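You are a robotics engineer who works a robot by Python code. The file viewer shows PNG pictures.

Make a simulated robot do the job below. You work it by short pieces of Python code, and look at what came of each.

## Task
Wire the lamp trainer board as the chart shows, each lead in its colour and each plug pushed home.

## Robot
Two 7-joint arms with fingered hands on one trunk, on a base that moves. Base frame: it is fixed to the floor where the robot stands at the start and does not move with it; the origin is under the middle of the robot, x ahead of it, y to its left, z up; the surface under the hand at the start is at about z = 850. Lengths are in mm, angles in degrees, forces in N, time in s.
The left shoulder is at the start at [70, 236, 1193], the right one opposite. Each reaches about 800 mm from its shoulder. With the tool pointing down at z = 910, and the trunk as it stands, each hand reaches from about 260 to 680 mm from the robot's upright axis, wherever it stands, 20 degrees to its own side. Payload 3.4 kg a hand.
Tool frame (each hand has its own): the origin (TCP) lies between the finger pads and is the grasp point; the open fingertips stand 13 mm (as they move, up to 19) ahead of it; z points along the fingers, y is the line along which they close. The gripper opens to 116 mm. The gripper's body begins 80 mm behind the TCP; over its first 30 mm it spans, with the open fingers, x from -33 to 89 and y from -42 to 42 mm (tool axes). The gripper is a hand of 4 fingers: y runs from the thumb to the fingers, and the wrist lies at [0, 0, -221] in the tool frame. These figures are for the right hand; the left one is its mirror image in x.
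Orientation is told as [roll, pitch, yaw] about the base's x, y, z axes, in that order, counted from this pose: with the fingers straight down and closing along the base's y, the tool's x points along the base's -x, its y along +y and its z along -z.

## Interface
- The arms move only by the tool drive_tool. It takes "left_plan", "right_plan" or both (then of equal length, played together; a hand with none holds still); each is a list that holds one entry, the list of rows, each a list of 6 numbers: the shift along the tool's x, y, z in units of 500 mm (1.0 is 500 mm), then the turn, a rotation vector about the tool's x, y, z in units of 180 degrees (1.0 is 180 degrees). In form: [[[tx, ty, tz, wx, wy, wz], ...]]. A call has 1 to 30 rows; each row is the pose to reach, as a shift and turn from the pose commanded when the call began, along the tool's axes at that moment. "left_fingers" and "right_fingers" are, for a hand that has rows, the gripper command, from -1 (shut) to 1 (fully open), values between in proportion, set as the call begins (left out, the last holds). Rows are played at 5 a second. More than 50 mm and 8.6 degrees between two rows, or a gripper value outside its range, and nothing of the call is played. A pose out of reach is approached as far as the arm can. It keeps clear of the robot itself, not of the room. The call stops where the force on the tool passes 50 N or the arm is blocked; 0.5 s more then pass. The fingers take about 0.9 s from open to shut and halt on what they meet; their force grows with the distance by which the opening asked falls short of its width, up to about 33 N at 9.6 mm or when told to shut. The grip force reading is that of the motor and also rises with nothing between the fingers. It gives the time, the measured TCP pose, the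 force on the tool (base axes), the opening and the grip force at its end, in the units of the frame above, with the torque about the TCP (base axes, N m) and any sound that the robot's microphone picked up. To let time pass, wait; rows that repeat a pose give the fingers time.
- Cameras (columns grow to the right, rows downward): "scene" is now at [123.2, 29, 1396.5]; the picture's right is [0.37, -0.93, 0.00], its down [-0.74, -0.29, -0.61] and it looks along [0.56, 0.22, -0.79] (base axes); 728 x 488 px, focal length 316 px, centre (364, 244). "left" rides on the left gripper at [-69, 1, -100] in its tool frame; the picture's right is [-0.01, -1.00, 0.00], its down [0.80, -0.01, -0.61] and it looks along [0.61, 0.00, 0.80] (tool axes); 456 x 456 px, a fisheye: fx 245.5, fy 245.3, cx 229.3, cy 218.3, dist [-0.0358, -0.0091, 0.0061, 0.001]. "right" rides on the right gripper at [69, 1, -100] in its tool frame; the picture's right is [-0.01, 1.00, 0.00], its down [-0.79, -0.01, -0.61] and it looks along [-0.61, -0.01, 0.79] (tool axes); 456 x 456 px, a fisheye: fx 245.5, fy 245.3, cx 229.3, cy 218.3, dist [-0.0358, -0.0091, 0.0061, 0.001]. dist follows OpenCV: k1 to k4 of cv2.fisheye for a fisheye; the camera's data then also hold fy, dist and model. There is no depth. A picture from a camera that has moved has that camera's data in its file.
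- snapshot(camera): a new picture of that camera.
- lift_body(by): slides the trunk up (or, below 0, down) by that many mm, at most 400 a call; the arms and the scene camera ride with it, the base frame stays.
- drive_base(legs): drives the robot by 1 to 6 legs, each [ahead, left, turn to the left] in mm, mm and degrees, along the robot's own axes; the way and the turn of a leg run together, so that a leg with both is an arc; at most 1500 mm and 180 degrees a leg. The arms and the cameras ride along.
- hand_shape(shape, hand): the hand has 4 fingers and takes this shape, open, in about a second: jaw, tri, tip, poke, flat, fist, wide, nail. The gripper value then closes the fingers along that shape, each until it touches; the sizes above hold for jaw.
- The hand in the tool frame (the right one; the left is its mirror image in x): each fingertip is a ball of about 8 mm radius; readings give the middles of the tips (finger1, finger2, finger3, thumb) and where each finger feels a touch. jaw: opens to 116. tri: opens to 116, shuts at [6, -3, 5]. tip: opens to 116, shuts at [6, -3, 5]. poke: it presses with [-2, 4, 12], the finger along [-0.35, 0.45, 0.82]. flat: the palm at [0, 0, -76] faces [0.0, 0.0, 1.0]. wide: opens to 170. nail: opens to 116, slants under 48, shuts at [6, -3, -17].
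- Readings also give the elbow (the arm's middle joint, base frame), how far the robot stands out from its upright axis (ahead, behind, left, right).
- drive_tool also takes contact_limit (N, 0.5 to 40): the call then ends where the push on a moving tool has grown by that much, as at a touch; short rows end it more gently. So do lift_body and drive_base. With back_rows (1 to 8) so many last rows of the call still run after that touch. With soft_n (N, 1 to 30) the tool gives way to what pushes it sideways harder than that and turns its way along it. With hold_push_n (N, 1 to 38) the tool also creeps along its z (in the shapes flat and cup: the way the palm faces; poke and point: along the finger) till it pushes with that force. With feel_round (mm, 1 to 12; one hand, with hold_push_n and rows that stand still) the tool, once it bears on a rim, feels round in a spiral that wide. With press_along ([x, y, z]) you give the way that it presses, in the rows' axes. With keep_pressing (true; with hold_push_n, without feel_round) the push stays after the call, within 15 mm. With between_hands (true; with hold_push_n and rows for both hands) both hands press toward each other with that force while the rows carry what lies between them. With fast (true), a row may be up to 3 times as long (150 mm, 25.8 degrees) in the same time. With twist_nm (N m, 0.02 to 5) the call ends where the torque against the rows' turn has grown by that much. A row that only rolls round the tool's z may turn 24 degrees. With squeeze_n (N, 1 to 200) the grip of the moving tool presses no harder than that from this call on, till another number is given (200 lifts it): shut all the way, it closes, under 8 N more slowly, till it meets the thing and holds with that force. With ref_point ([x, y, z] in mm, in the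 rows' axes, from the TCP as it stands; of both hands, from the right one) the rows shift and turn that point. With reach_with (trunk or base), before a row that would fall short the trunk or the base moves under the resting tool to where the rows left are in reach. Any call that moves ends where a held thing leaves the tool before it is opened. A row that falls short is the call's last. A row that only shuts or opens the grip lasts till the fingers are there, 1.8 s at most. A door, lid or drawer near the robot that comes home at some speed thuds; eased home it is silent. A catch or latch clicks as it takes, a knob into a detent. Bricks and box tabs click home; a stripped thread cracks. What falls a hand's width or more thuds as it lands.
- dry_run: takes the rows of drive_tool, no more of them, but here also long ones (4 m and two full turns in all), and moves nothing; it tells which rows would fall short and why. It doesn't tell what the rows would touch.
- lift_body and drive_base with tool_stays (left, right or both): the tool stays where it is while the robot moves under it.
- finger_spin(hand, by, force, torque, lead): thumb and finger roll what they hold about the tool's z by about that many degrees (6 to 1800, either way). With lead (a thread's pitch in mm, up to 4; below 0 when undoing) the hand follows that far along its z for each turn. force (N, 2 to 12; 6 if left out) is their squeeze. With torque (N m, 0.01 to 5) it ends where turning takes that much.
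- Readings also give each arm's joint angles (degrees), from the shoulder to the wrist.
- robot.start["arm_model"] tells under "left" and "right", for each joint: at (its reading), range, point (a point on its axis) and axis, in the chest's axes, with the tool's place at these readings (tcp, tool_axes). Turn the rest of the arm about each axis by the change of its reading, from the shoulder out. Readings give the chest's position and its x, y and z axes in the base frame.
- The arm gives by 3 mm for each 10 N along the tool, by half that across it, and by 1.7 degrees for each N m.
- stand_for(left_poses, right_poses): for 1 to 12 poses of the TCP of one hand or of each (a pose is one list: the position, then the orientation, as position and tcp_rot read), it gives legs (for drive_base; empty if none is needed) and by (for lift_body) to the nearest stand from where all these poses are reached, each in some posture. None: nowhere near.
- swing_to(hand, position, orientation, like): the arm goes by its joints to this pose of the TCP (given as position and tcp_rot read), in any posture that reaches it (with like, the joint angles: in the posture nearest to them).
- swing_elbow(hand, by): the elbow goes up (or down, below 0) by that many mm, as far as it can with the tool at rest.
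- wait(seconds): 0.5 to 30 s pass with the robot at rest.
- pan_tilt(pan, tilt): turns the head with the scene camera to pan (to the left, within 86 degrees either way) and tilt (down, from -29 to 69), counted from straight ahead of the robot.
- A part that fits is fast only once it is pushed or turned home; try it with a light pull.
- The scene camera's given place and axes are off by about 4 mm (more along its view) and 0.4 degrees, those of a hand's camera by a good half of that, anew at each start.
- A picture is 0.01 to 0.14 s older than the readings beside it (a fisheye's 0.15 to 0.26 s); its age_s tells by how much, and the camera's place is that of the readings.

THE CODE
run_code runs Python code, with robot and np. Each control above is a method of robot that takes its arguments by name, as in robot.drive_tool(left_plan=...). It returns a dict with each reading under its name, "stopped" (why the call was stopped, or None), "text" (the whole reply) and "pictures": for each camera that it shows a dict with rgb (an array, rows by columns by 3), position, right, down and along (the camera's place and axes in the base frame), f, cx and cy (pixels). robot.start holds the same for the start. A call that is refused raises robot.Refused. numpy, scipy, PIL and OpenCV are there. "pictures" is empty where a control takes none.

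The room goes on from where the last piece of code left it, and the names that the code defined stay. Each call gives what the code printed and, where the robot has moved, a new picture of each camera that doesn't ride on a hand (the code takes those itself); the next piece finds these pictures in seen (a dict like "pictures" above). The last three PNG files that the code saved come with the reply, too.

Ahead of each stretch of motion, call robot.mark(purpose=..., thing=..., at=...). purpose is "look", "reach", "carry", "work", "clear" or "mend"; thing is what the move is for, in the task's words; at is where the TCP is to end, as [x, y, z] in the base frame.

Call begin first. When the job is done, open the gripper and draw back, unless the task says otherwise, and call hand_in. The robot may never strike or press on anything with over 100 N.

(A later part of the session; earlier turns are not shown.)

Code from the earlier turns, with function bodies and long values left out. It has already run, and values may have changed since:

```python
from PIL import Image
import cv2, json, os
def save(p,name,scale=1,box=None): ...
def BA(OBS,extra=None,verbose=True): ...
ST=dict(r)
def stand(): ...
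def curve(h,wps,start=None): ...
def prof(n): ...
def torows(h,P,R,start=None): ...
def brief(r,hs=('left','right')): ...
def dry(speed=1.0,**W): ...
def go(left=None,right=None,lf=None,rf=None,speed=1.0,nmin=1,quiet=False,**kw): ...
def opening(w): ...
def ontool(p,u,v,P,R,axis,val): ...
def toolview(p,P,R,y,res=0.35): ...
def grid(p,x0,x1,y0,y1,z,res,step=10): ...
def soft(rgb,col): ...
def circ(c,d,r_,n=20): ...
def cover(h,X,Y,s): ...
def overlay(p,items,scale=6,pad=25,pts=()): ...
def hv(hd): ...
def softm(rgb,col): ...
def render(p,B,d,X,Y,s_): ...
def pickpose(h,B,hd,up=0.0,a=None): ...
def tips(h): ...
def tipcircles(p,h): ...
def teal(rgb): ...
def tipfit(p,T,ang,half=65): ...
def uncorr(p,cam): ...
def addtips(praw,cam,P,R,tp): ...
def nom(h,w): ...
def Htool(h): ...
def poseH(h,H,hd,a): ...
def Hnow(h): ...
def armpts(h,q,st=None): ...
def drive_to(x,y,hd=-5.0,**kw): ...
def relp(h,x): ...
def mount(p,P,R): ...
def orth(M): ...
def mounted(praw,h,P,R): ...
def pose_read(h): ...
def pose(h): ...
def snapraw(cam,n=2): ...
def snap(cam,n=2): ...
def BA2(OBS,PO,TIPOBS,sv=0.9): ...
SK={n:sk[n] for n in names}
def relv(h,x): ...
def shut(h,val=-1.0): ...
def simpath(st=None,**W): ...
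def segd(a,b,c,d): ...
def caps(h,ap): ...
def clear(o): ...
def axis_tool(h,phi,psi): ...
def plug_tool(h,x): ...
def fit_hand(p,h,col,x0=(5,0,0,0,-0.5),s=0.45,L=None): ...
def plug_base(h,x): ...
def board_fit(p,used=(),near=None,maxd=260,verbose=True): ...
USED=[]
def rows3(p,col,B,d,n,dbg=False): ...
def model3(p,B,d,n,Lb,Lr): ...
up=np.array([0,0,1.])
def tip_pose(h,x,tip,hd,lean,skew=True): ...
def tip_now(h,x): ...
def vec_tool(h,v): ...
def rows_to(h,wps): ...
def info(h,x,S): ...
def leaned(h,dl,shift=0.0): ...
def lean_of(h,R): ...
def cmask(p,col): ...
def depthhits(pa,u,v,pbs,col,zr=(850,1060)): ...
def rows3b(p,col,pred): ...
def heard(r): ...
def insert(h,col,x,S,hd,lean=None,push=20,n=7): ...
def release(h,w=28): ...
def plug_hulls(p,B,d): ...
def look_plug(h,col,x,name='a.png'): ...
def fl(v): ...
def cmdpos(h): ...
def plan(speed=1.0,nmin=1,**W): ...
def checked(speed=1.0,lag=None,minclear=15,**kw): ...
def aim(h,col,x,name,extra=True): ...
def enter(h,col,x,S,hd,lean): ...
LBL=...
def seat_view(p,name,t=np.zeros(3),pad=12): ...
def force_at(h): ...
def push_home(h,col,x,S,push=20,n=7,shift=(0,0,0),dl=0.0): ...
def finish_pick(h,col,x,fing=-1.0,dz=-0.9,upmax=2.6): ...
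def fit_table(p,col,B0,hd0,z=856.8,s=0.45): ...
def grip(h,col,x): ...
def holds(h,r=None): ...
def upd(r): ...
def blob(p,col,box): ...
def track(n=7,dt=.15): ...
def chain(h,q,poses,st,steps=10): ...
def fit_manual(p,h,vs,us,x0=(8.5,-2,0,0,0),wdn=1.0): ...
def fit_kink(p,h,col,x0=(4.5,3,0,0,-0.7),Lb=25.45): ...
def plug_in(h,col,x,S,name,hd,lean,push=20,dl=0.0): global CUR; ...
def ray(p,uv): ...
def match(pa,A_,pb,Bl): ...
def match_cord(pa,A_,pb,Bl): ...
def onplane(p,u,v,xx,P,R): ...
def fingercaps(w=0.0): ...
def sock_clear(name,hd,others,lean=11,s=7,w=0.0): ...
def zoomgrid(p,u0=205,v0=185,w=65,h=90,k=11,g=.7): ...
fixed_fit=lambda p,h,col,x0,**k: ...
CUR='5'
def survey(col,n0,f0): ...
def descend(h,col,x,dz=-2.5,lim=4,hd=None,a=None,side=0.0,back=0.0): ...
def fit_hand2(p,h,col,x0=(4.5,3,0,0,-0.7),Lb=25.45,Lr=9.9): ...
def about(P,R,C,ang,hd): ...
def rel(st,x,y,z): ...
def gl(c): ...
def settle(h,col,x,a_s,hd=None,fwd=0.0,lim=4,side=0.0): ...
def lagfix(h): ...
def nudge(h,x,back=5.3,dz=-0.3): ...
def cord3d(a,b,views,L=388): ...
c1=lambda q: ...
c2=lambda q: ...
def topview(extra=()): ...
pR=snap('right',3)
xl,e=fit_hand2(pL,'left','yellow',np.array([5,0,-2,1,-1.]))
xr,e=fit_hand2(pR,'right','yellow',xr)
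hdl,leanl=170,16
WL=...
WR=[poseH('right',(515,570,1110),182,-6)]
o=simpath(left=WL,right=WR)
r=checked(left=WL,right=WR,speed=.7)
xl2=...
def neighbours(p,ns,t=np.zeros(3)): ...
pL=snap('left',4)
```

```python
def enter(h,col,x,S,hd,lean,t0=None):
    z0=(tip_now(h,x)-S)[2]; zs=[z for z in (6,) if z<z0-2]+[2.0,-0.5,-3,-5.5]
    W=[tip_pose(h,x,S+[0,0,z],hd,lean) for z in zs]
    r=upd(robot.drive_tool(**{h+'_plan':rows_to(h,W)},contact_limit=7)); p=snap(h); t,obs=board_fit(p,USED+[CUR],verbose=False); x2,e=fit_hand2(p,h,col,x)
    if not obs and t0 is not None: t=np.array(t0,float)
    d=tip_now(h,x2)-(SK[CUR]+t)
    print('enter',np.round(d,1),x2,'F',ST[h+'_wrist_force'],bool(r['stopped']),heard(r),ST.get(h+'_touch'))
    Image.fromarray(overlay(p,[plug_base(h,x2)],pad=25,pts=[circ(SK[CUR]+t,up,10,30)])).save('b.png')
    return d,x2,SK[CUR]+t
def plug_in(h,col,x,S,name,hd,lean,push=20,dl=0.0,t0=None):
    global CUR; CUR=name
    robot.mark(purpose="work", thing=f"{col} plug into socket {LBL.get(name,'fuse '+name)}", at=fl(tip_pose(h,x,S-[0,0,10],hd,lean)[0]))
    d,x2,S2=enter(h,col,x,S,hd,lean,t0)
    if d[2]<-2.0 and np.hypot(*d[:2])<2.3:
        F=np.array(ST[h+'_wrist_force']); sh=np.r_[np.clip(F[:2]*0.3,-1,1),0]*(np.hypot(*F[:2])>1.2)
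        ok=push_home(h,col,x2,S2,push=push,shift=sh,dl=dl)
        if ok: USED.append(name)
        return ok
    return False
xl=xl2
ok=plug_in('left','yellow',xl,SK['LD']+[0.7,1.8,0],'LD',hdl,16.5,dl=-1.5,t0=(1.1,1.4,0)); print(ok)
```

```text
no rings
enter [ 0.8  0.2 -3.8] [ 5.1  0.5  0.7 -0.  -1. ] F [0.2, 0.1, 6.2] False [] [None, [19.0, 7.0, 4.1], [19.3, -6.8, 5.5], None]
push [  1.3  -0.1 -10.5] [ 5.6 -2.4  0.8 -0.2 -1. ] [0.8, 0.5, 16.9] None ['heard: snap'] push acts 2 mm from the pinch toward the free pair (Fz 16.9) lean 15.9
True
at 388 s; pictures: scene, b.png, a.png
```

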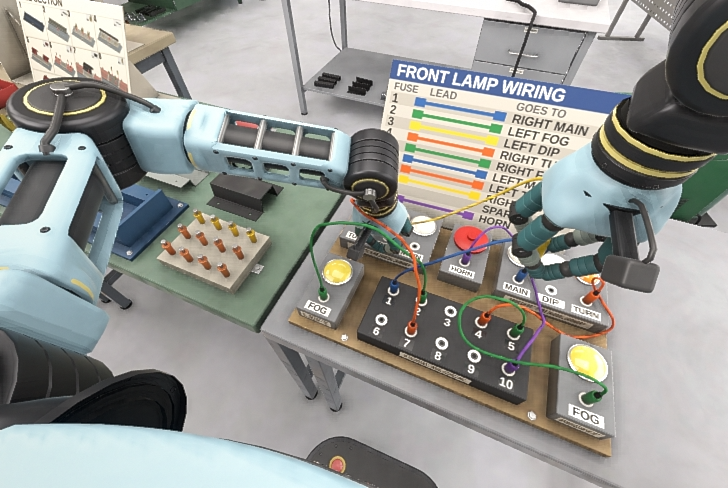

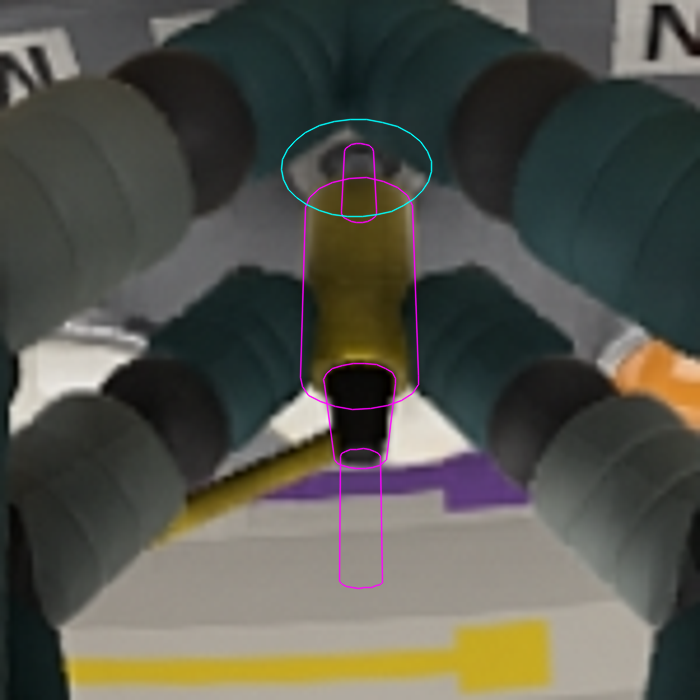

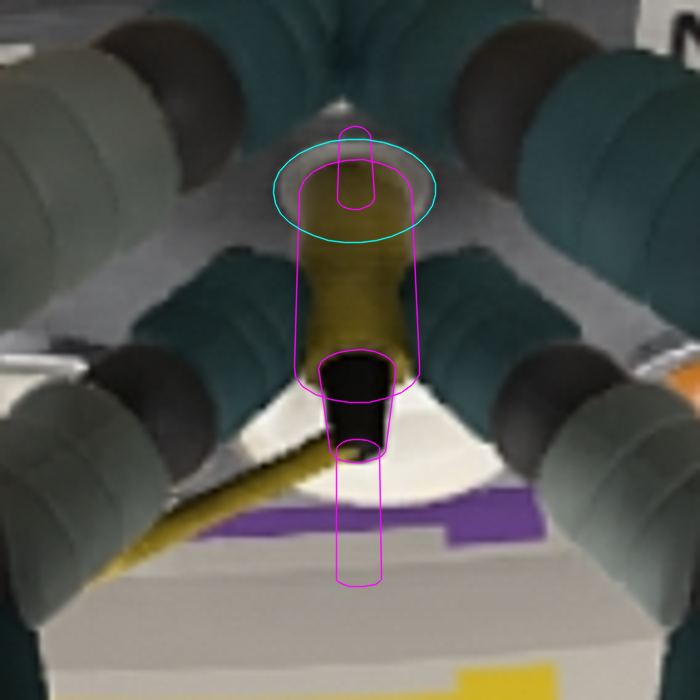

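```python
H=Hnow('left')
robot.mark(purpose="clear", thing="yellow plug in LEFT DIP", at=[650,800,1140])
release('left',22)
pR=snap('right',3); xr,e=fit_hand2(pR,'right','yellow',xr); print(xr,e); holds('right')
hdr,leanr=180,16
WL=[poseH('left',H+[28,-4,52],170,-12),poseH('left',(728,750,1010),172,-5),poseH('left',(735,760,1120),160,0),poseH('left',(660,810,1145),110,10)]
WR=[poseH('right',(478,632,1075),182,-10),poseH('right',(494,645,985),180,-14),tip_pose('right',xr,SK['3']+[-6,8,28],hdr,leanr),tip_pose('right',xr,SK['3']+[0,0,10],hdr,leanr)]
o=simpath(left=WL,right=WR); clear(o)
robot.mark(purpose="carry", thing="yellow plug to fuse socket 3", at=fl(WR[-1][0]))
r=checked(left=WL,right=WR,speed=.75)
if r: holds('right'); xr2,S=aim('right','yellow',xr,'3'); print(cmdpos('right')-pose('right')[0])
```

```text
[ 6.9  2.6 -1.5  1.5 -1. ] [ 0.  -0.1  0.5 12. ]
right holds: half gap 7.3, offset -0.5
left max err 0.0 min margin 6 end q [ 121.   27. -105.   70.  -68.  109.   64.] elbow [ 440.  984. 1308.]
right max err 0.0 min margin 18 end q [ 103.   25. -107.  126.   77.  -75.   10.] elbow [ 432.  322. 1231.]
clearance [119. 135. 152. 162. 179. 184. 183. 188. 198. 198. 201. 204. 204.]
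left [653.4, 828.9, 1154.3] [0.0, -10.3, 109.9] F [-0.6, 0.0, 1.1] w 23.6 g 0.1 q [125.0, 27.0, -109.0, 72.0, -65.0, 107.0, 64.0]
right [495.8, 623.0, 935.5] [1.6, -15.9, -0.2] F [0.7, 1.4, -0.6] w 1.3 g 32.9 q [106.0, 24.0, -109.0, 126.0, 78.0, -72.0, 10.0]
t 393.4 stopped None chest [131.2, 667.6, 1178.9] ['right_touch: [-, [-18.7, 8.0, 4.5], [-17.8, -5.9, 4.1], -]', "left joints allow a turn about the tool's z of: [240.0, -120.0]", "right joints allow a turn about the tool's z of: [180.0, -180.0]", 'heard: pop, pop, thud, thud']
right holds: half gap 7.0, offset -0.8
board shift [0. 0. 0.] [('6', 0.91, [0.0, 0.0]), ('8', 0.89, [0.0, 0.0])]
[ 7.   0.7 -0.6  1.8 -1. ] [-0. -0.  0. 12.] tip-socket [0.3 2.  9.2] axis [-0.033, 0.017, -0.999]
[ 0.9  0.3 -0.4]
at 393 s; pictures: scene, a.png, h.png
```

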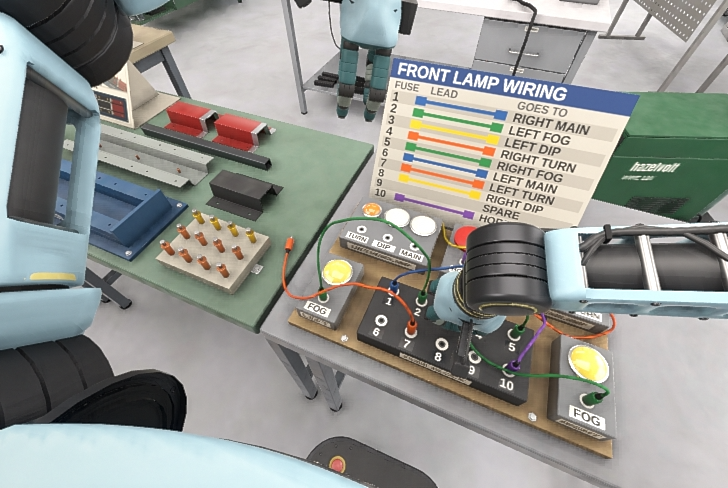

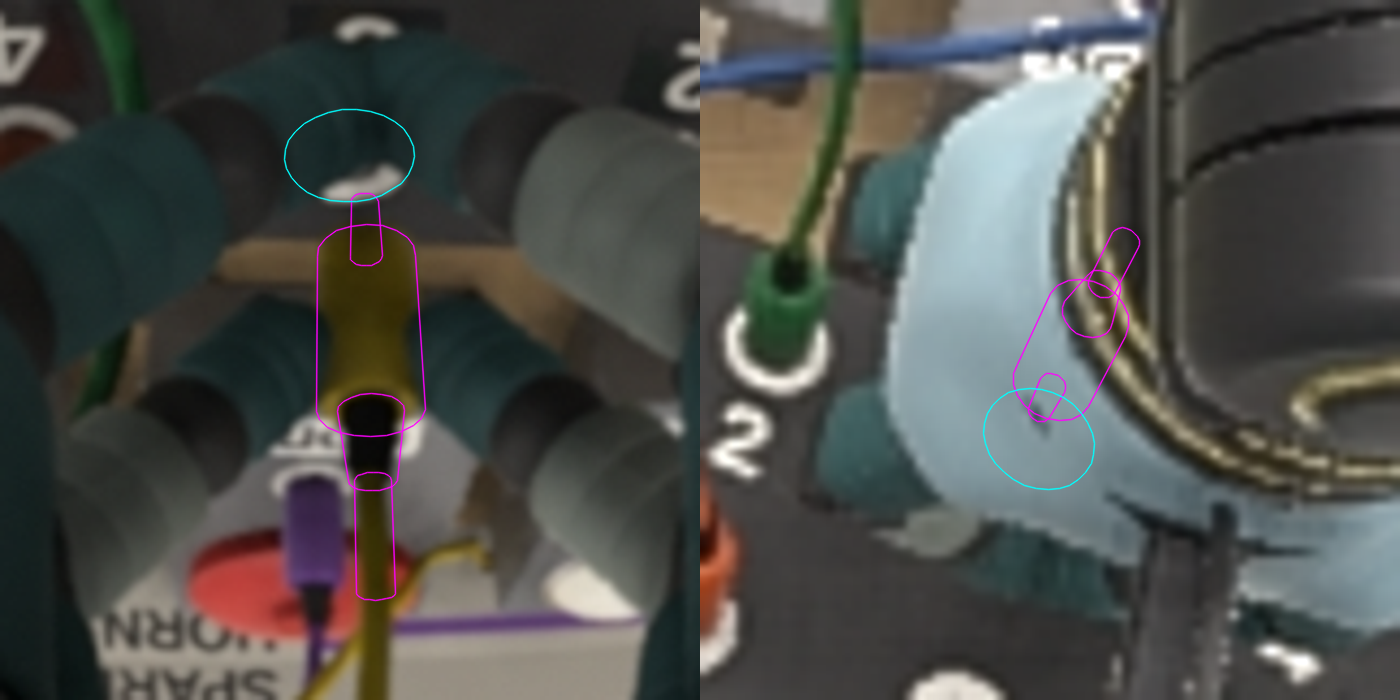

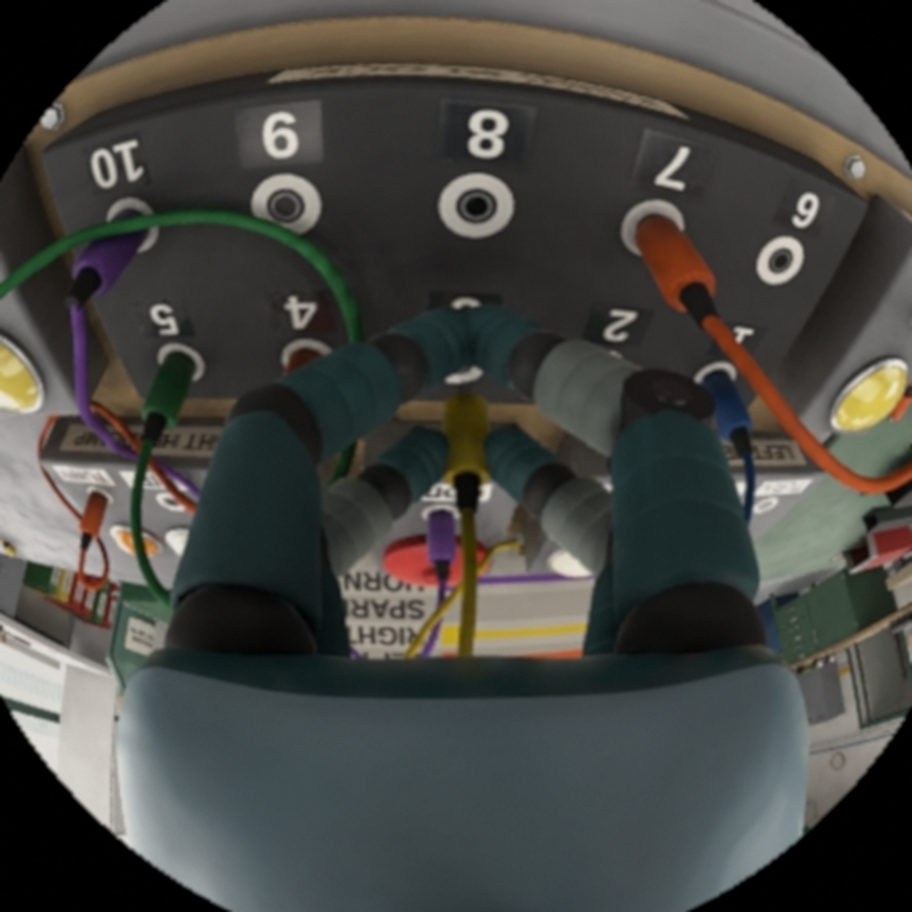

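```python
USED.remove('LT'); USED.remove('LD')
s=snap('scene',4); pL=snap('left',4); pR=snap('right',4)
save(s,'s.png',4,(250,170,590,430)); save(pL,'l.png',3); print(ST['left_wrist_force'],ST['right_wrist_force'])
Image.fromarray(grid(pL,480,830,540,1020,860,.4,20)).save('b.png')
```

```text
[-0.6, 0.0, 1.1] [0.7, 1.4, -0.6]
at 393 s; pictures: s.png, l.png, b.png
```

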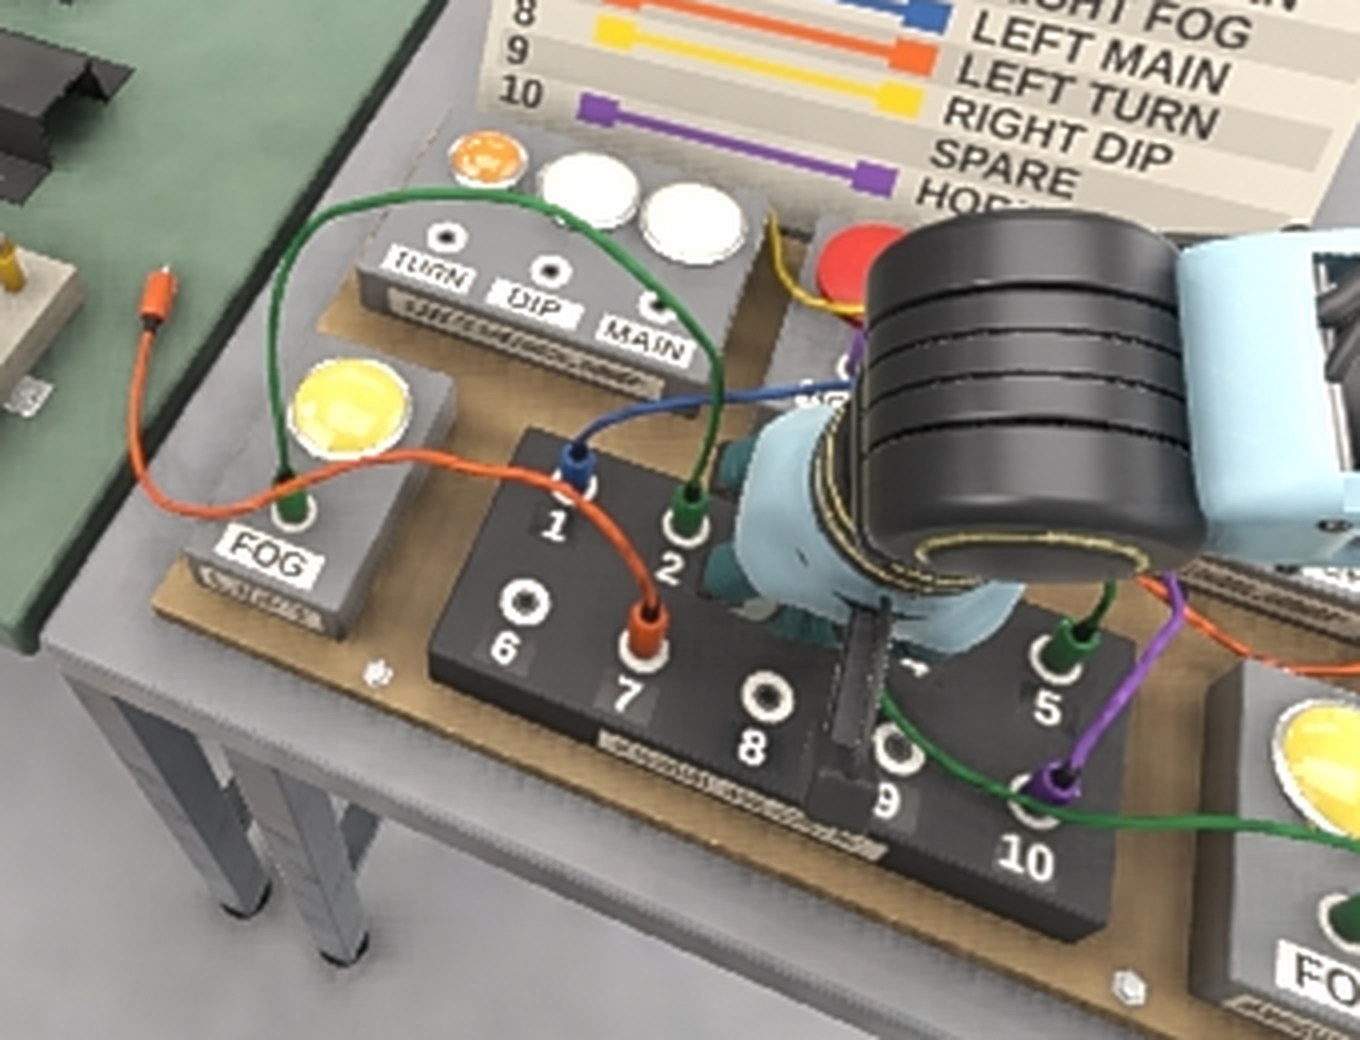

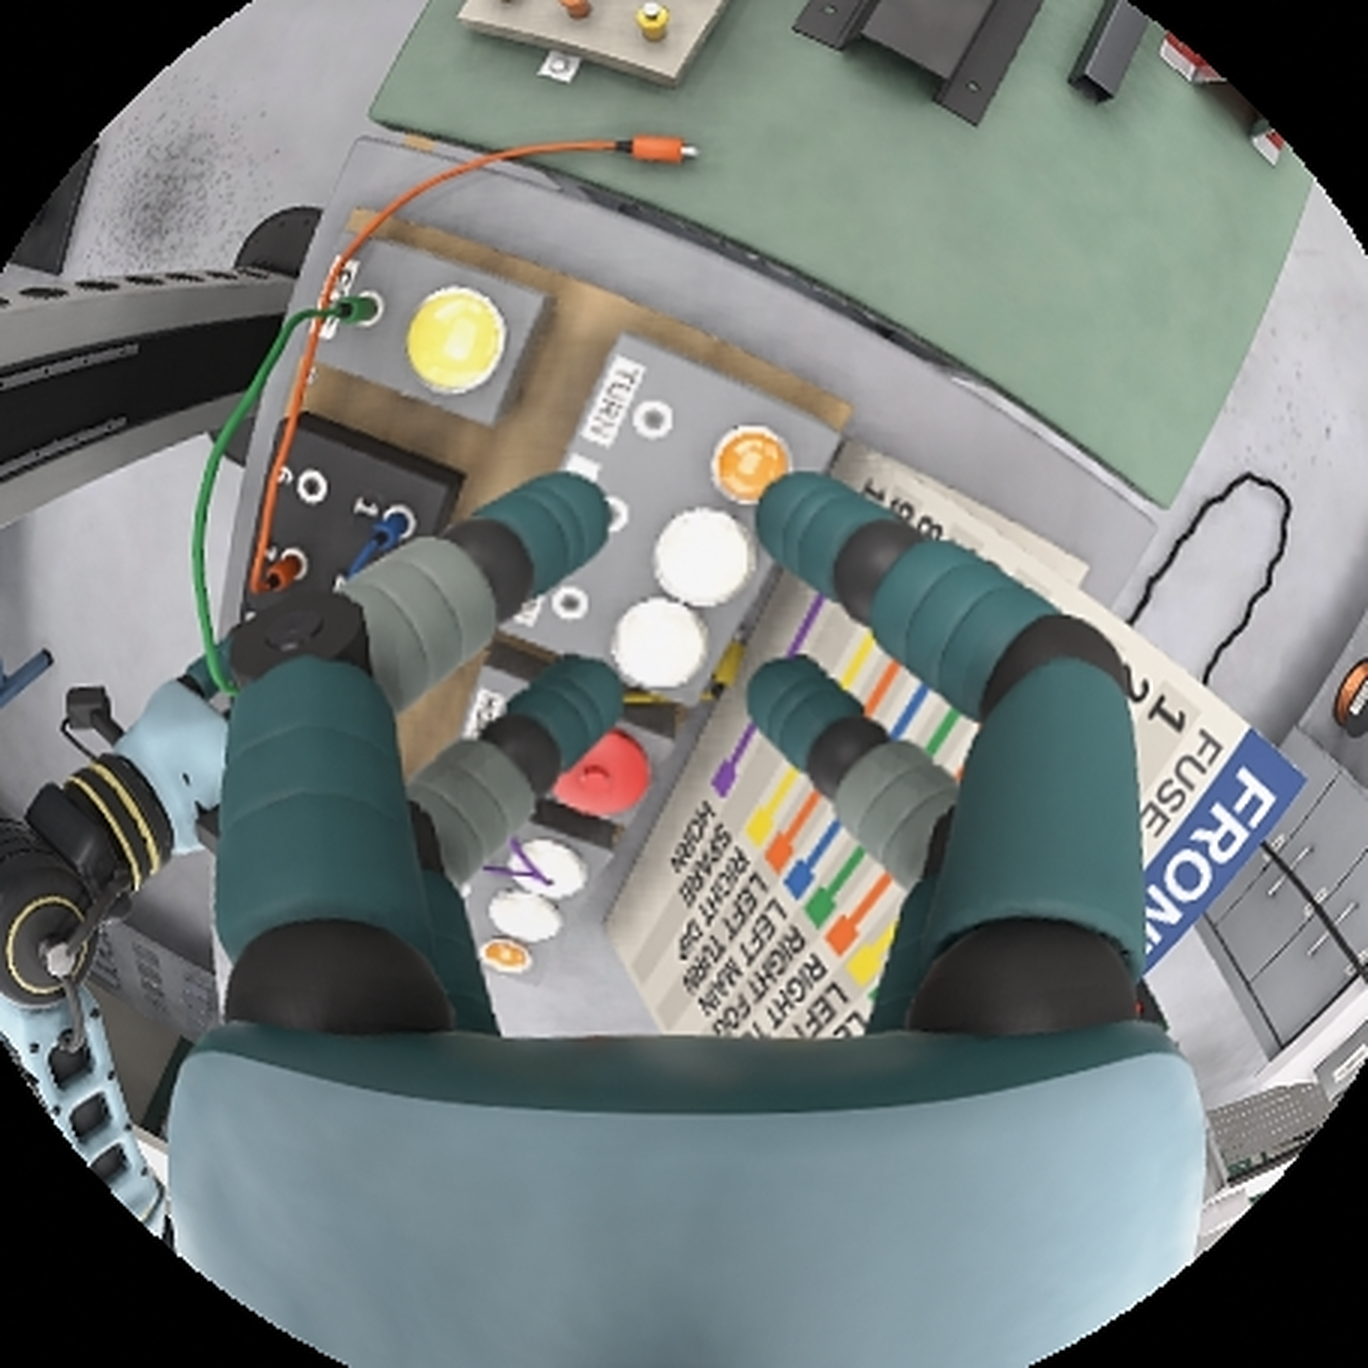

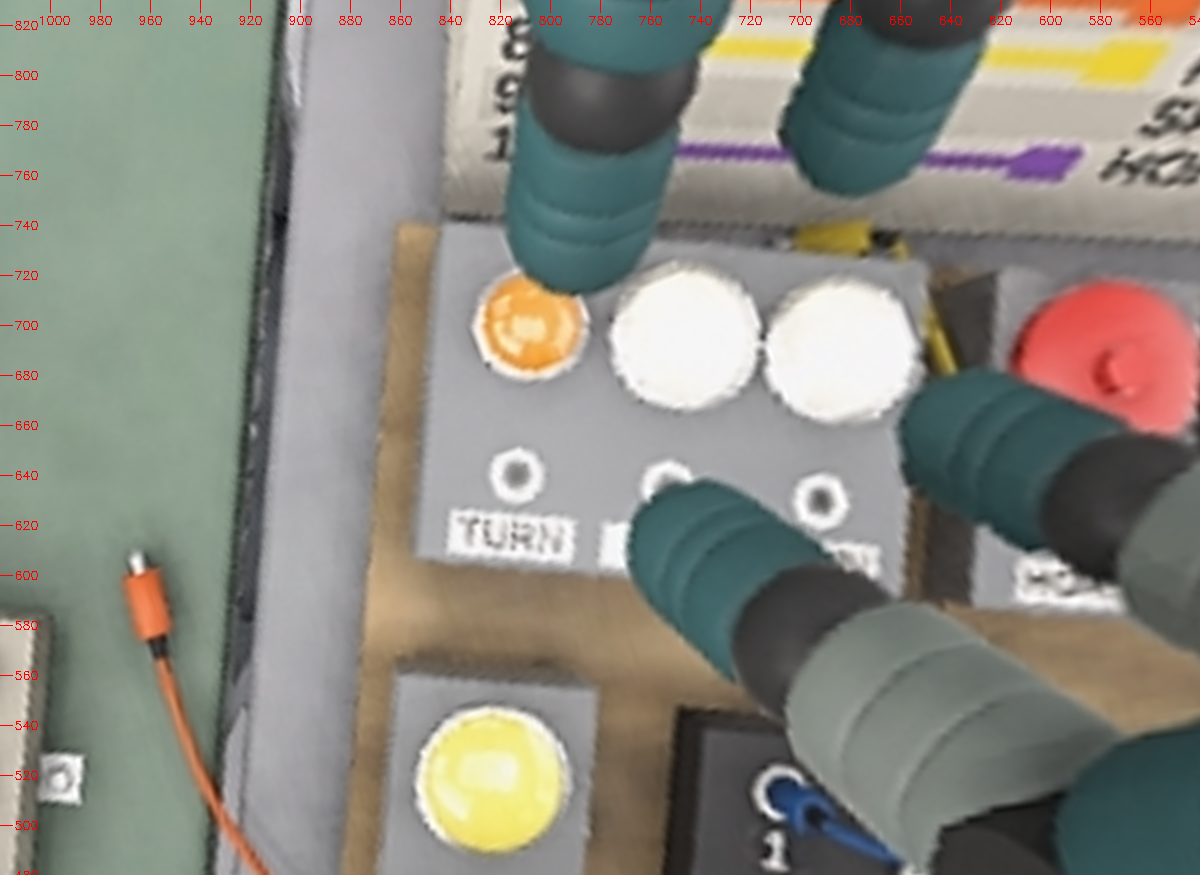

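```python
qr=np.array(ST['right_joint angles'],float); H=Hnow('right'); st=stand(); print(st,H)
WR=[poseH('right',H+[-8,6,70],180,-13),poseH('right',(520,632,1120),172,-2),poseH('right',(620,690,1175),125,35),poseH('right',(705,730,1190),92,62)]
WL=[poseH('left',(560,980,1150),80,15)]
o=simpath(left=WL,right=WR); clear(o); rr=dry(left=WL,right=WR)
print([ (k,v) for k,v in robot.start.items() if k in ('text',)][0][1][:1500])
```

```text
(125.69999999999999, 667.6, np.float64(-3.5202216277724725), 1178.9) [515.1 622.6 936.9]
left max err 0.0 min margin 0 end q [ 136.   65. -109.  106.  -78.  115.   30.] elbow [ 332. 1126. 1275.]
right max err 0.0 min margin 11 end q [ 93.   5. -61.  44. 121. -76.  35.] elbow [ 457.  410. 1207.]
clearance [198. 180. 166. 155. 145. 140. 136. 132. 128. 126. 128. 134. 143. 155. 167. 179. 190. 197.]
18 every row is in reach
left fingertips at the last pose, as now bent (base frame): [[546.0, 1018.0, 1159.0], [539.0, 982.0, 1150.0], [578.0, 975.0, 1149.0], [583.0, 1011.0, 1160.0]]
right fingertips at the last pose, as now bent (base frame): [[711.0, 747.0, 1224.0], [719.0, 729.0, 1191.0], [696.0, 728.0, 1191.0], [702.0, 745.0, 1224.0]]
clock: 0.0
left_position: [333.2, 290.0, 1162.5]
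left_tcp_rot: [0.0, 0.1, 0.0]
left_wrist_force: [0.4, -0.6, -0.1]
left_ft_torque: [0.02, 0.03, 0.0]
left_gripper_width: 116.0
left_grasp_force: 0.1
left_shape: jaw
left_fingertips: [[-18.5, 66.2, 4.6], [18.8, 66.5, 5.2], [19.0, -65.4, 5.4], [-19.6, -65.8, 5.3]]
left_joint angles: [3.5, 119.7, 24.9, 122.9, -49.8, 94.8, -49.5]
left_elbow: [88.2, 470.7, 1339.1]
right_position: [408.3, -52.0, 1158.6]
right_tcp_rot: [0.0, 0.1, -0.1]
right_wrist_force: [0.4, -0.2, -0.1]
right_ft_torque: [-0.03, -0.01, 0.02]
right_gripper_width: 115.8
right_grasp_force: 0.1
right_shape: jaw
right_fingertips: [[18.7, 65.8, 4.8], [-19.3, 66.5, 4.8], [-18.8, -66.0, 4.9], [18.6, -65.4, 4.9]]
right_joint angles: [98.9, 22.4, -66.5, 97.3, 102.6, -115.2, -10.5]
right_elbow: [328.6, -315.9, 1248.1]
trunk travel left (down, up): [-700.0, 240.0]
robot x, y, heading: [-2.7, 0.9, 0.3]
stands out: [450.0, 263.0, 546.0, 384.0]
chest position: [2.8, 0.5, 1192.2]
chest axes: [[1.0, 0.0, -0.0022], [0.0, 1.0, -0.0009], [0.0022, 0.0009, 1.0]]
head pan, tilt: [21.6, 52.5]
at 393 s; pictures: scene
```

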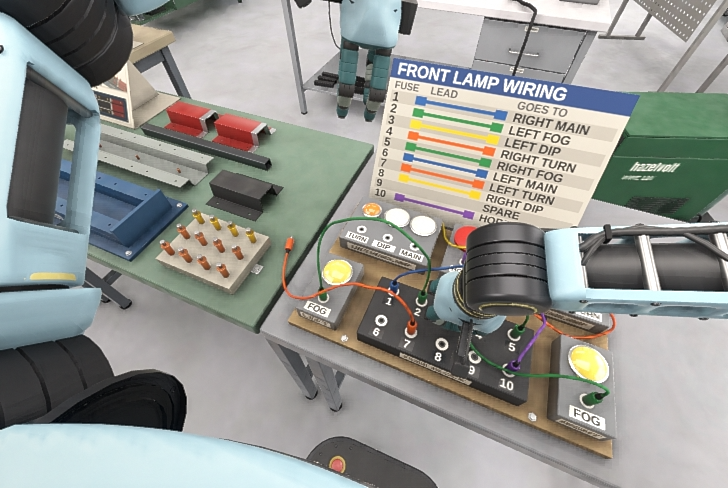

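```python
robot.mark(purpose="mend", thing="yellow lead: lift its loose plug out from behind the board", at=[705,735,1340])
r=checked(left=[poseH('left',(565,975,1140),80,12)],right=[poseH('right',H+[-8,8,60],180,-14),poseH('right',(505,635,1075),178,-8)],speed=.6); holds('right'); print(heard(r))
s=snap('scene',3); pL=snap('left',4); pR=snap('right',3)
save(s,'s.png',4,(250,130,590,390)); Image.fromarray(np.hstack([pL['rgb'],pR['rgb']])).resize((1824,912),Image.LANCZOS).save('h.png')
```

```text
left [567.5, 989.9, 1147.7] [-0.3, -11.9, 80.2] F [-0.9, 0.2, 0.4] w 23.6 g 0.1 q [138.0, 64.0, -113.0, 106.0, -76.0, 111.0, 31.0]
right [485.7, 634.6, 1076.2] [0.0, -8.0, -2.4] F [-0.2, 0.3, 0.5] w 1.3 g 33.0 q [116.0, 23.0, -91.0, 115.0, 107.0, -88.0, 0.0]
t 395.5 stopped None chest [130.8, 670.5, 1178.4] ['right_touch: [-, [-18.9, 8.6, 4.1], [-18.2, -5.7, 4.2], -]', "left joints allow a turn about the tool's z of: [200.0, -140.0]", "right joints allow a turn about the tool's z of: [210.0, -170.0]"]
right holds: half gap 7.2, offset -0.5
[]
at 395 s; pictures: scene, s.png, h.png
```

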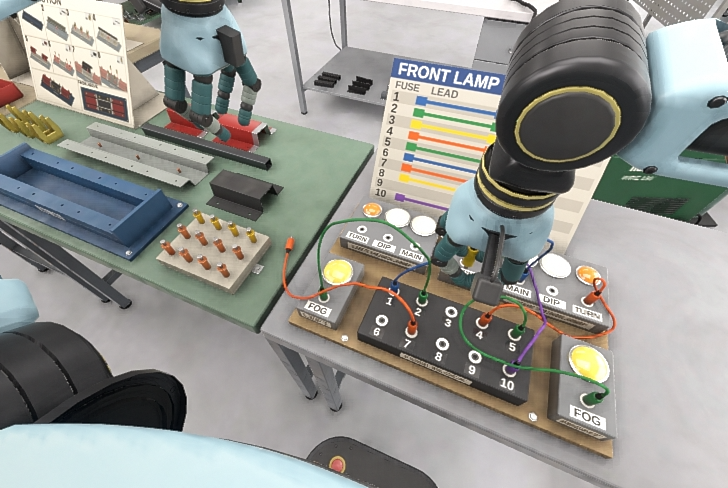

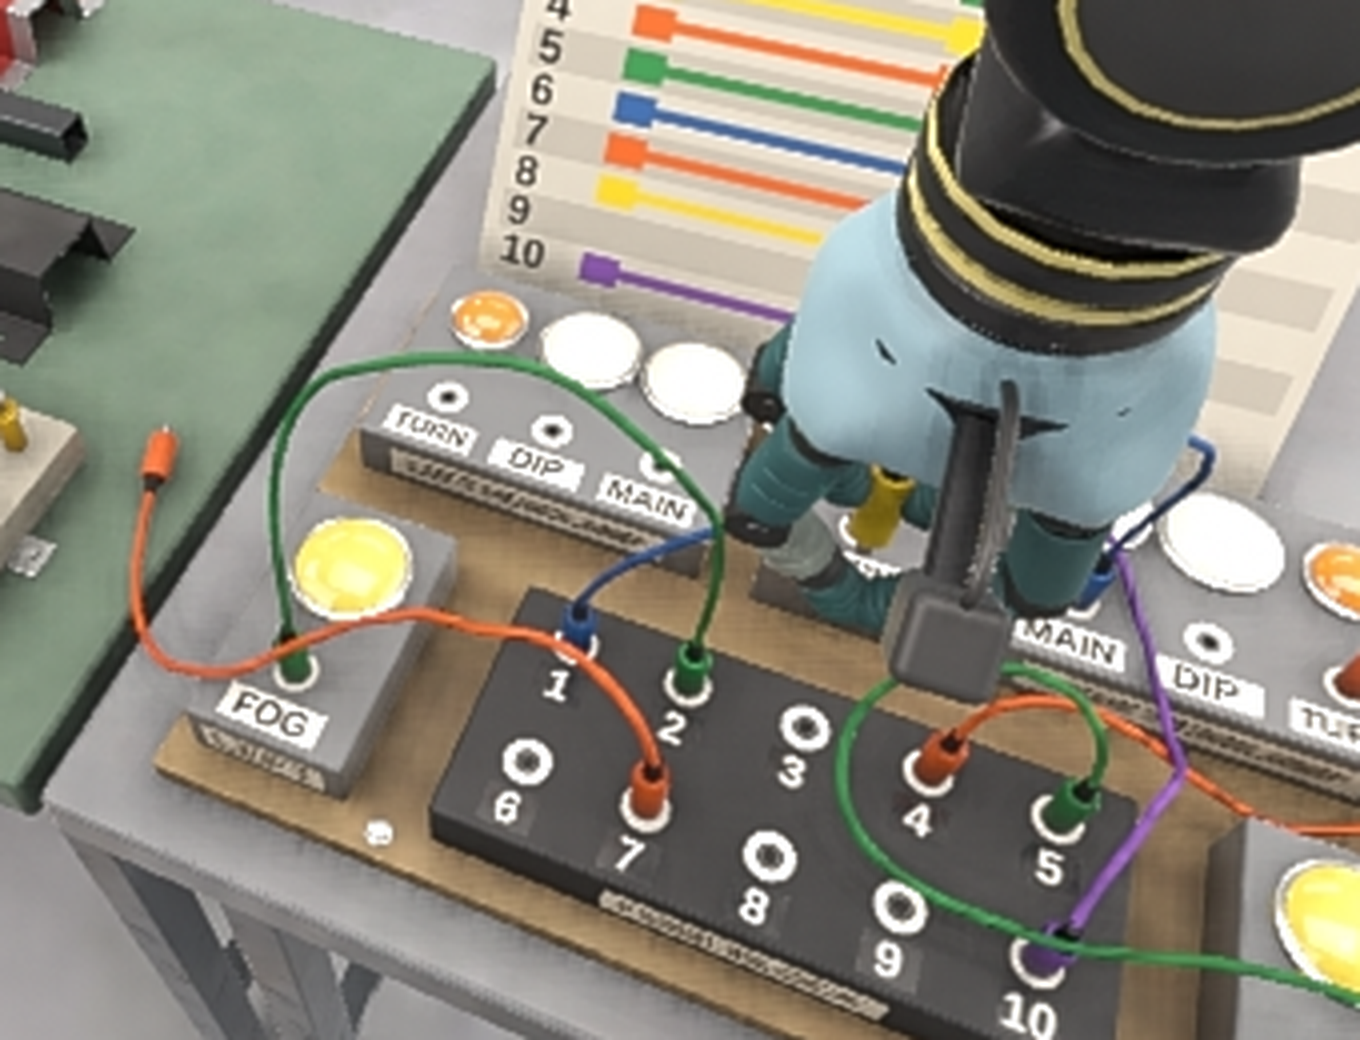

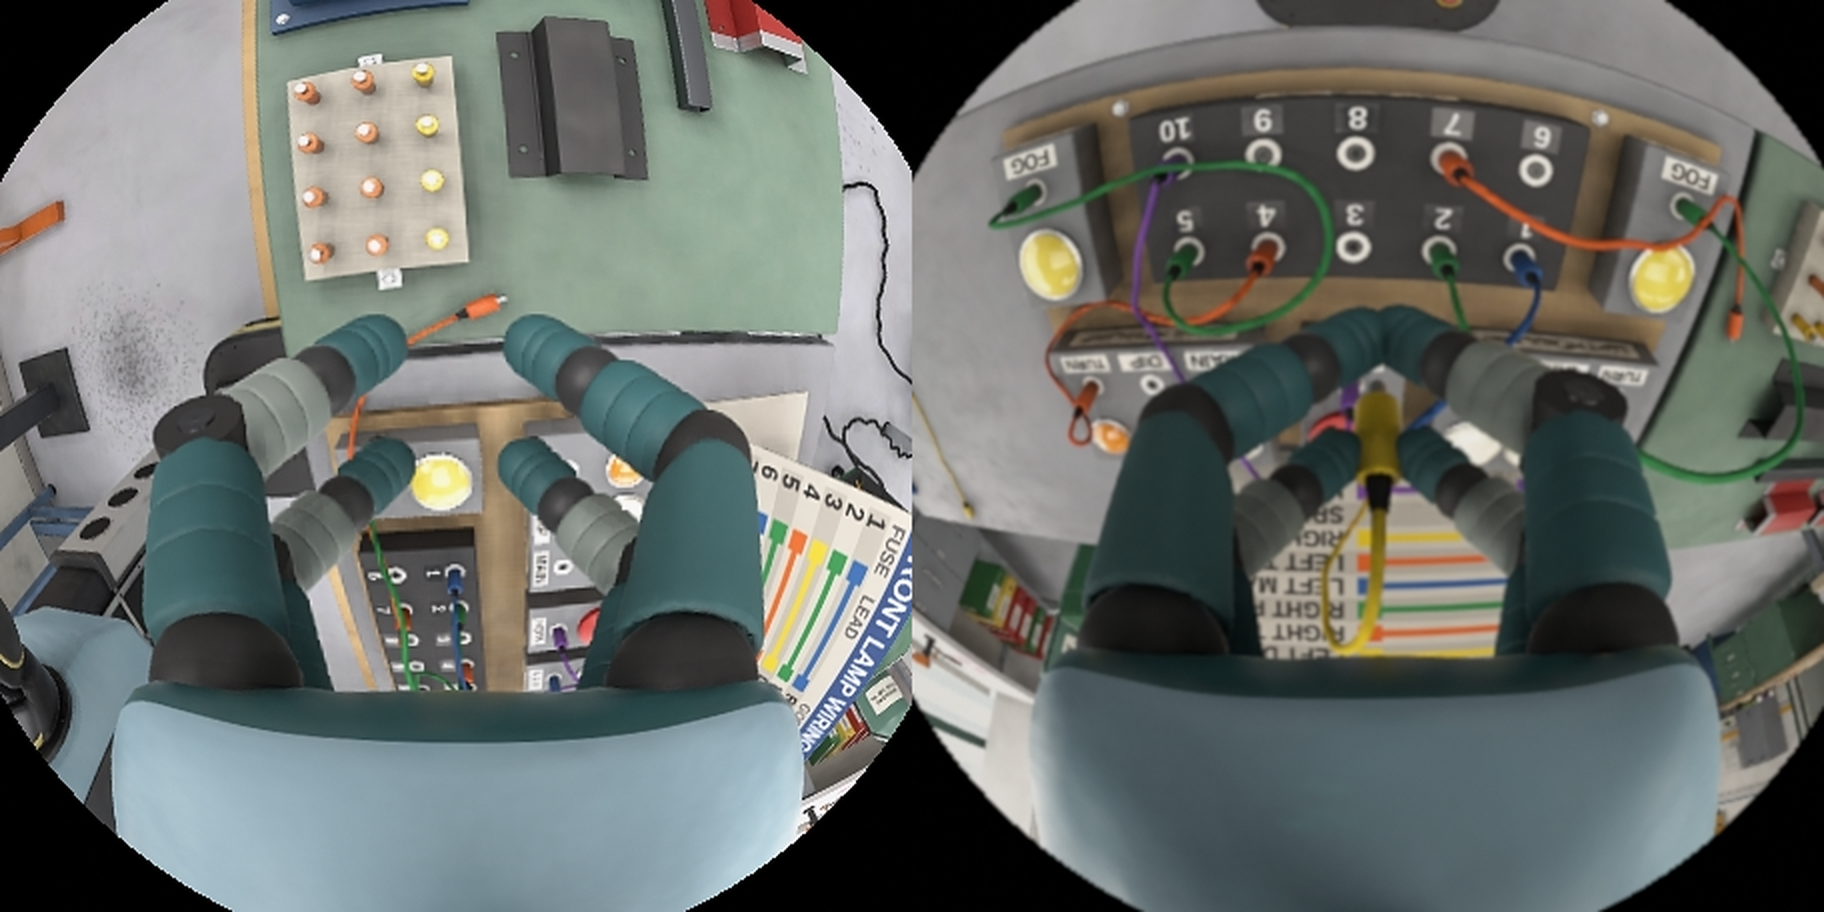

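```python
import inspect
import linecache
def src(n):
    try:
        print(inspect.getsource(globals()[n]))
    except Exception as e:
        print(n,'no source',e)
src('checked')
p=snap('scene'); save(p,'s.png',2)
pr=snap('right'); save(pr,'r.png',2)
pl=snap('left'); save(pl,'l.png',2)
```

```text
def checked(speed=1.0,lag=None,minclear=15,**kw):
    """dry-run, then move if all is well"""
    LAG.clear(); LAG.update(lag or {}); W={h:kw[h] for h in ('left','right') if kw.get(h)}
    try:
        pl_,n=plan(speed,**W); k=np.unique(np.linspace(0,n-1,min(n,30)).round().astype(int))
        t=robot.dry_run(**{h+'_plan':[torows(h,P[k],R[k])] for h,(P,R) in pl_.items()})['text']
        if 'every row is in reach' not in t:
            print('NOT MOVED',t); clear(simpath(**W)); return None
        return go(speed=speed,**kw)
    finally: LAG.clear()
at 395 s; pictures: s.png, r.png, l.png
```

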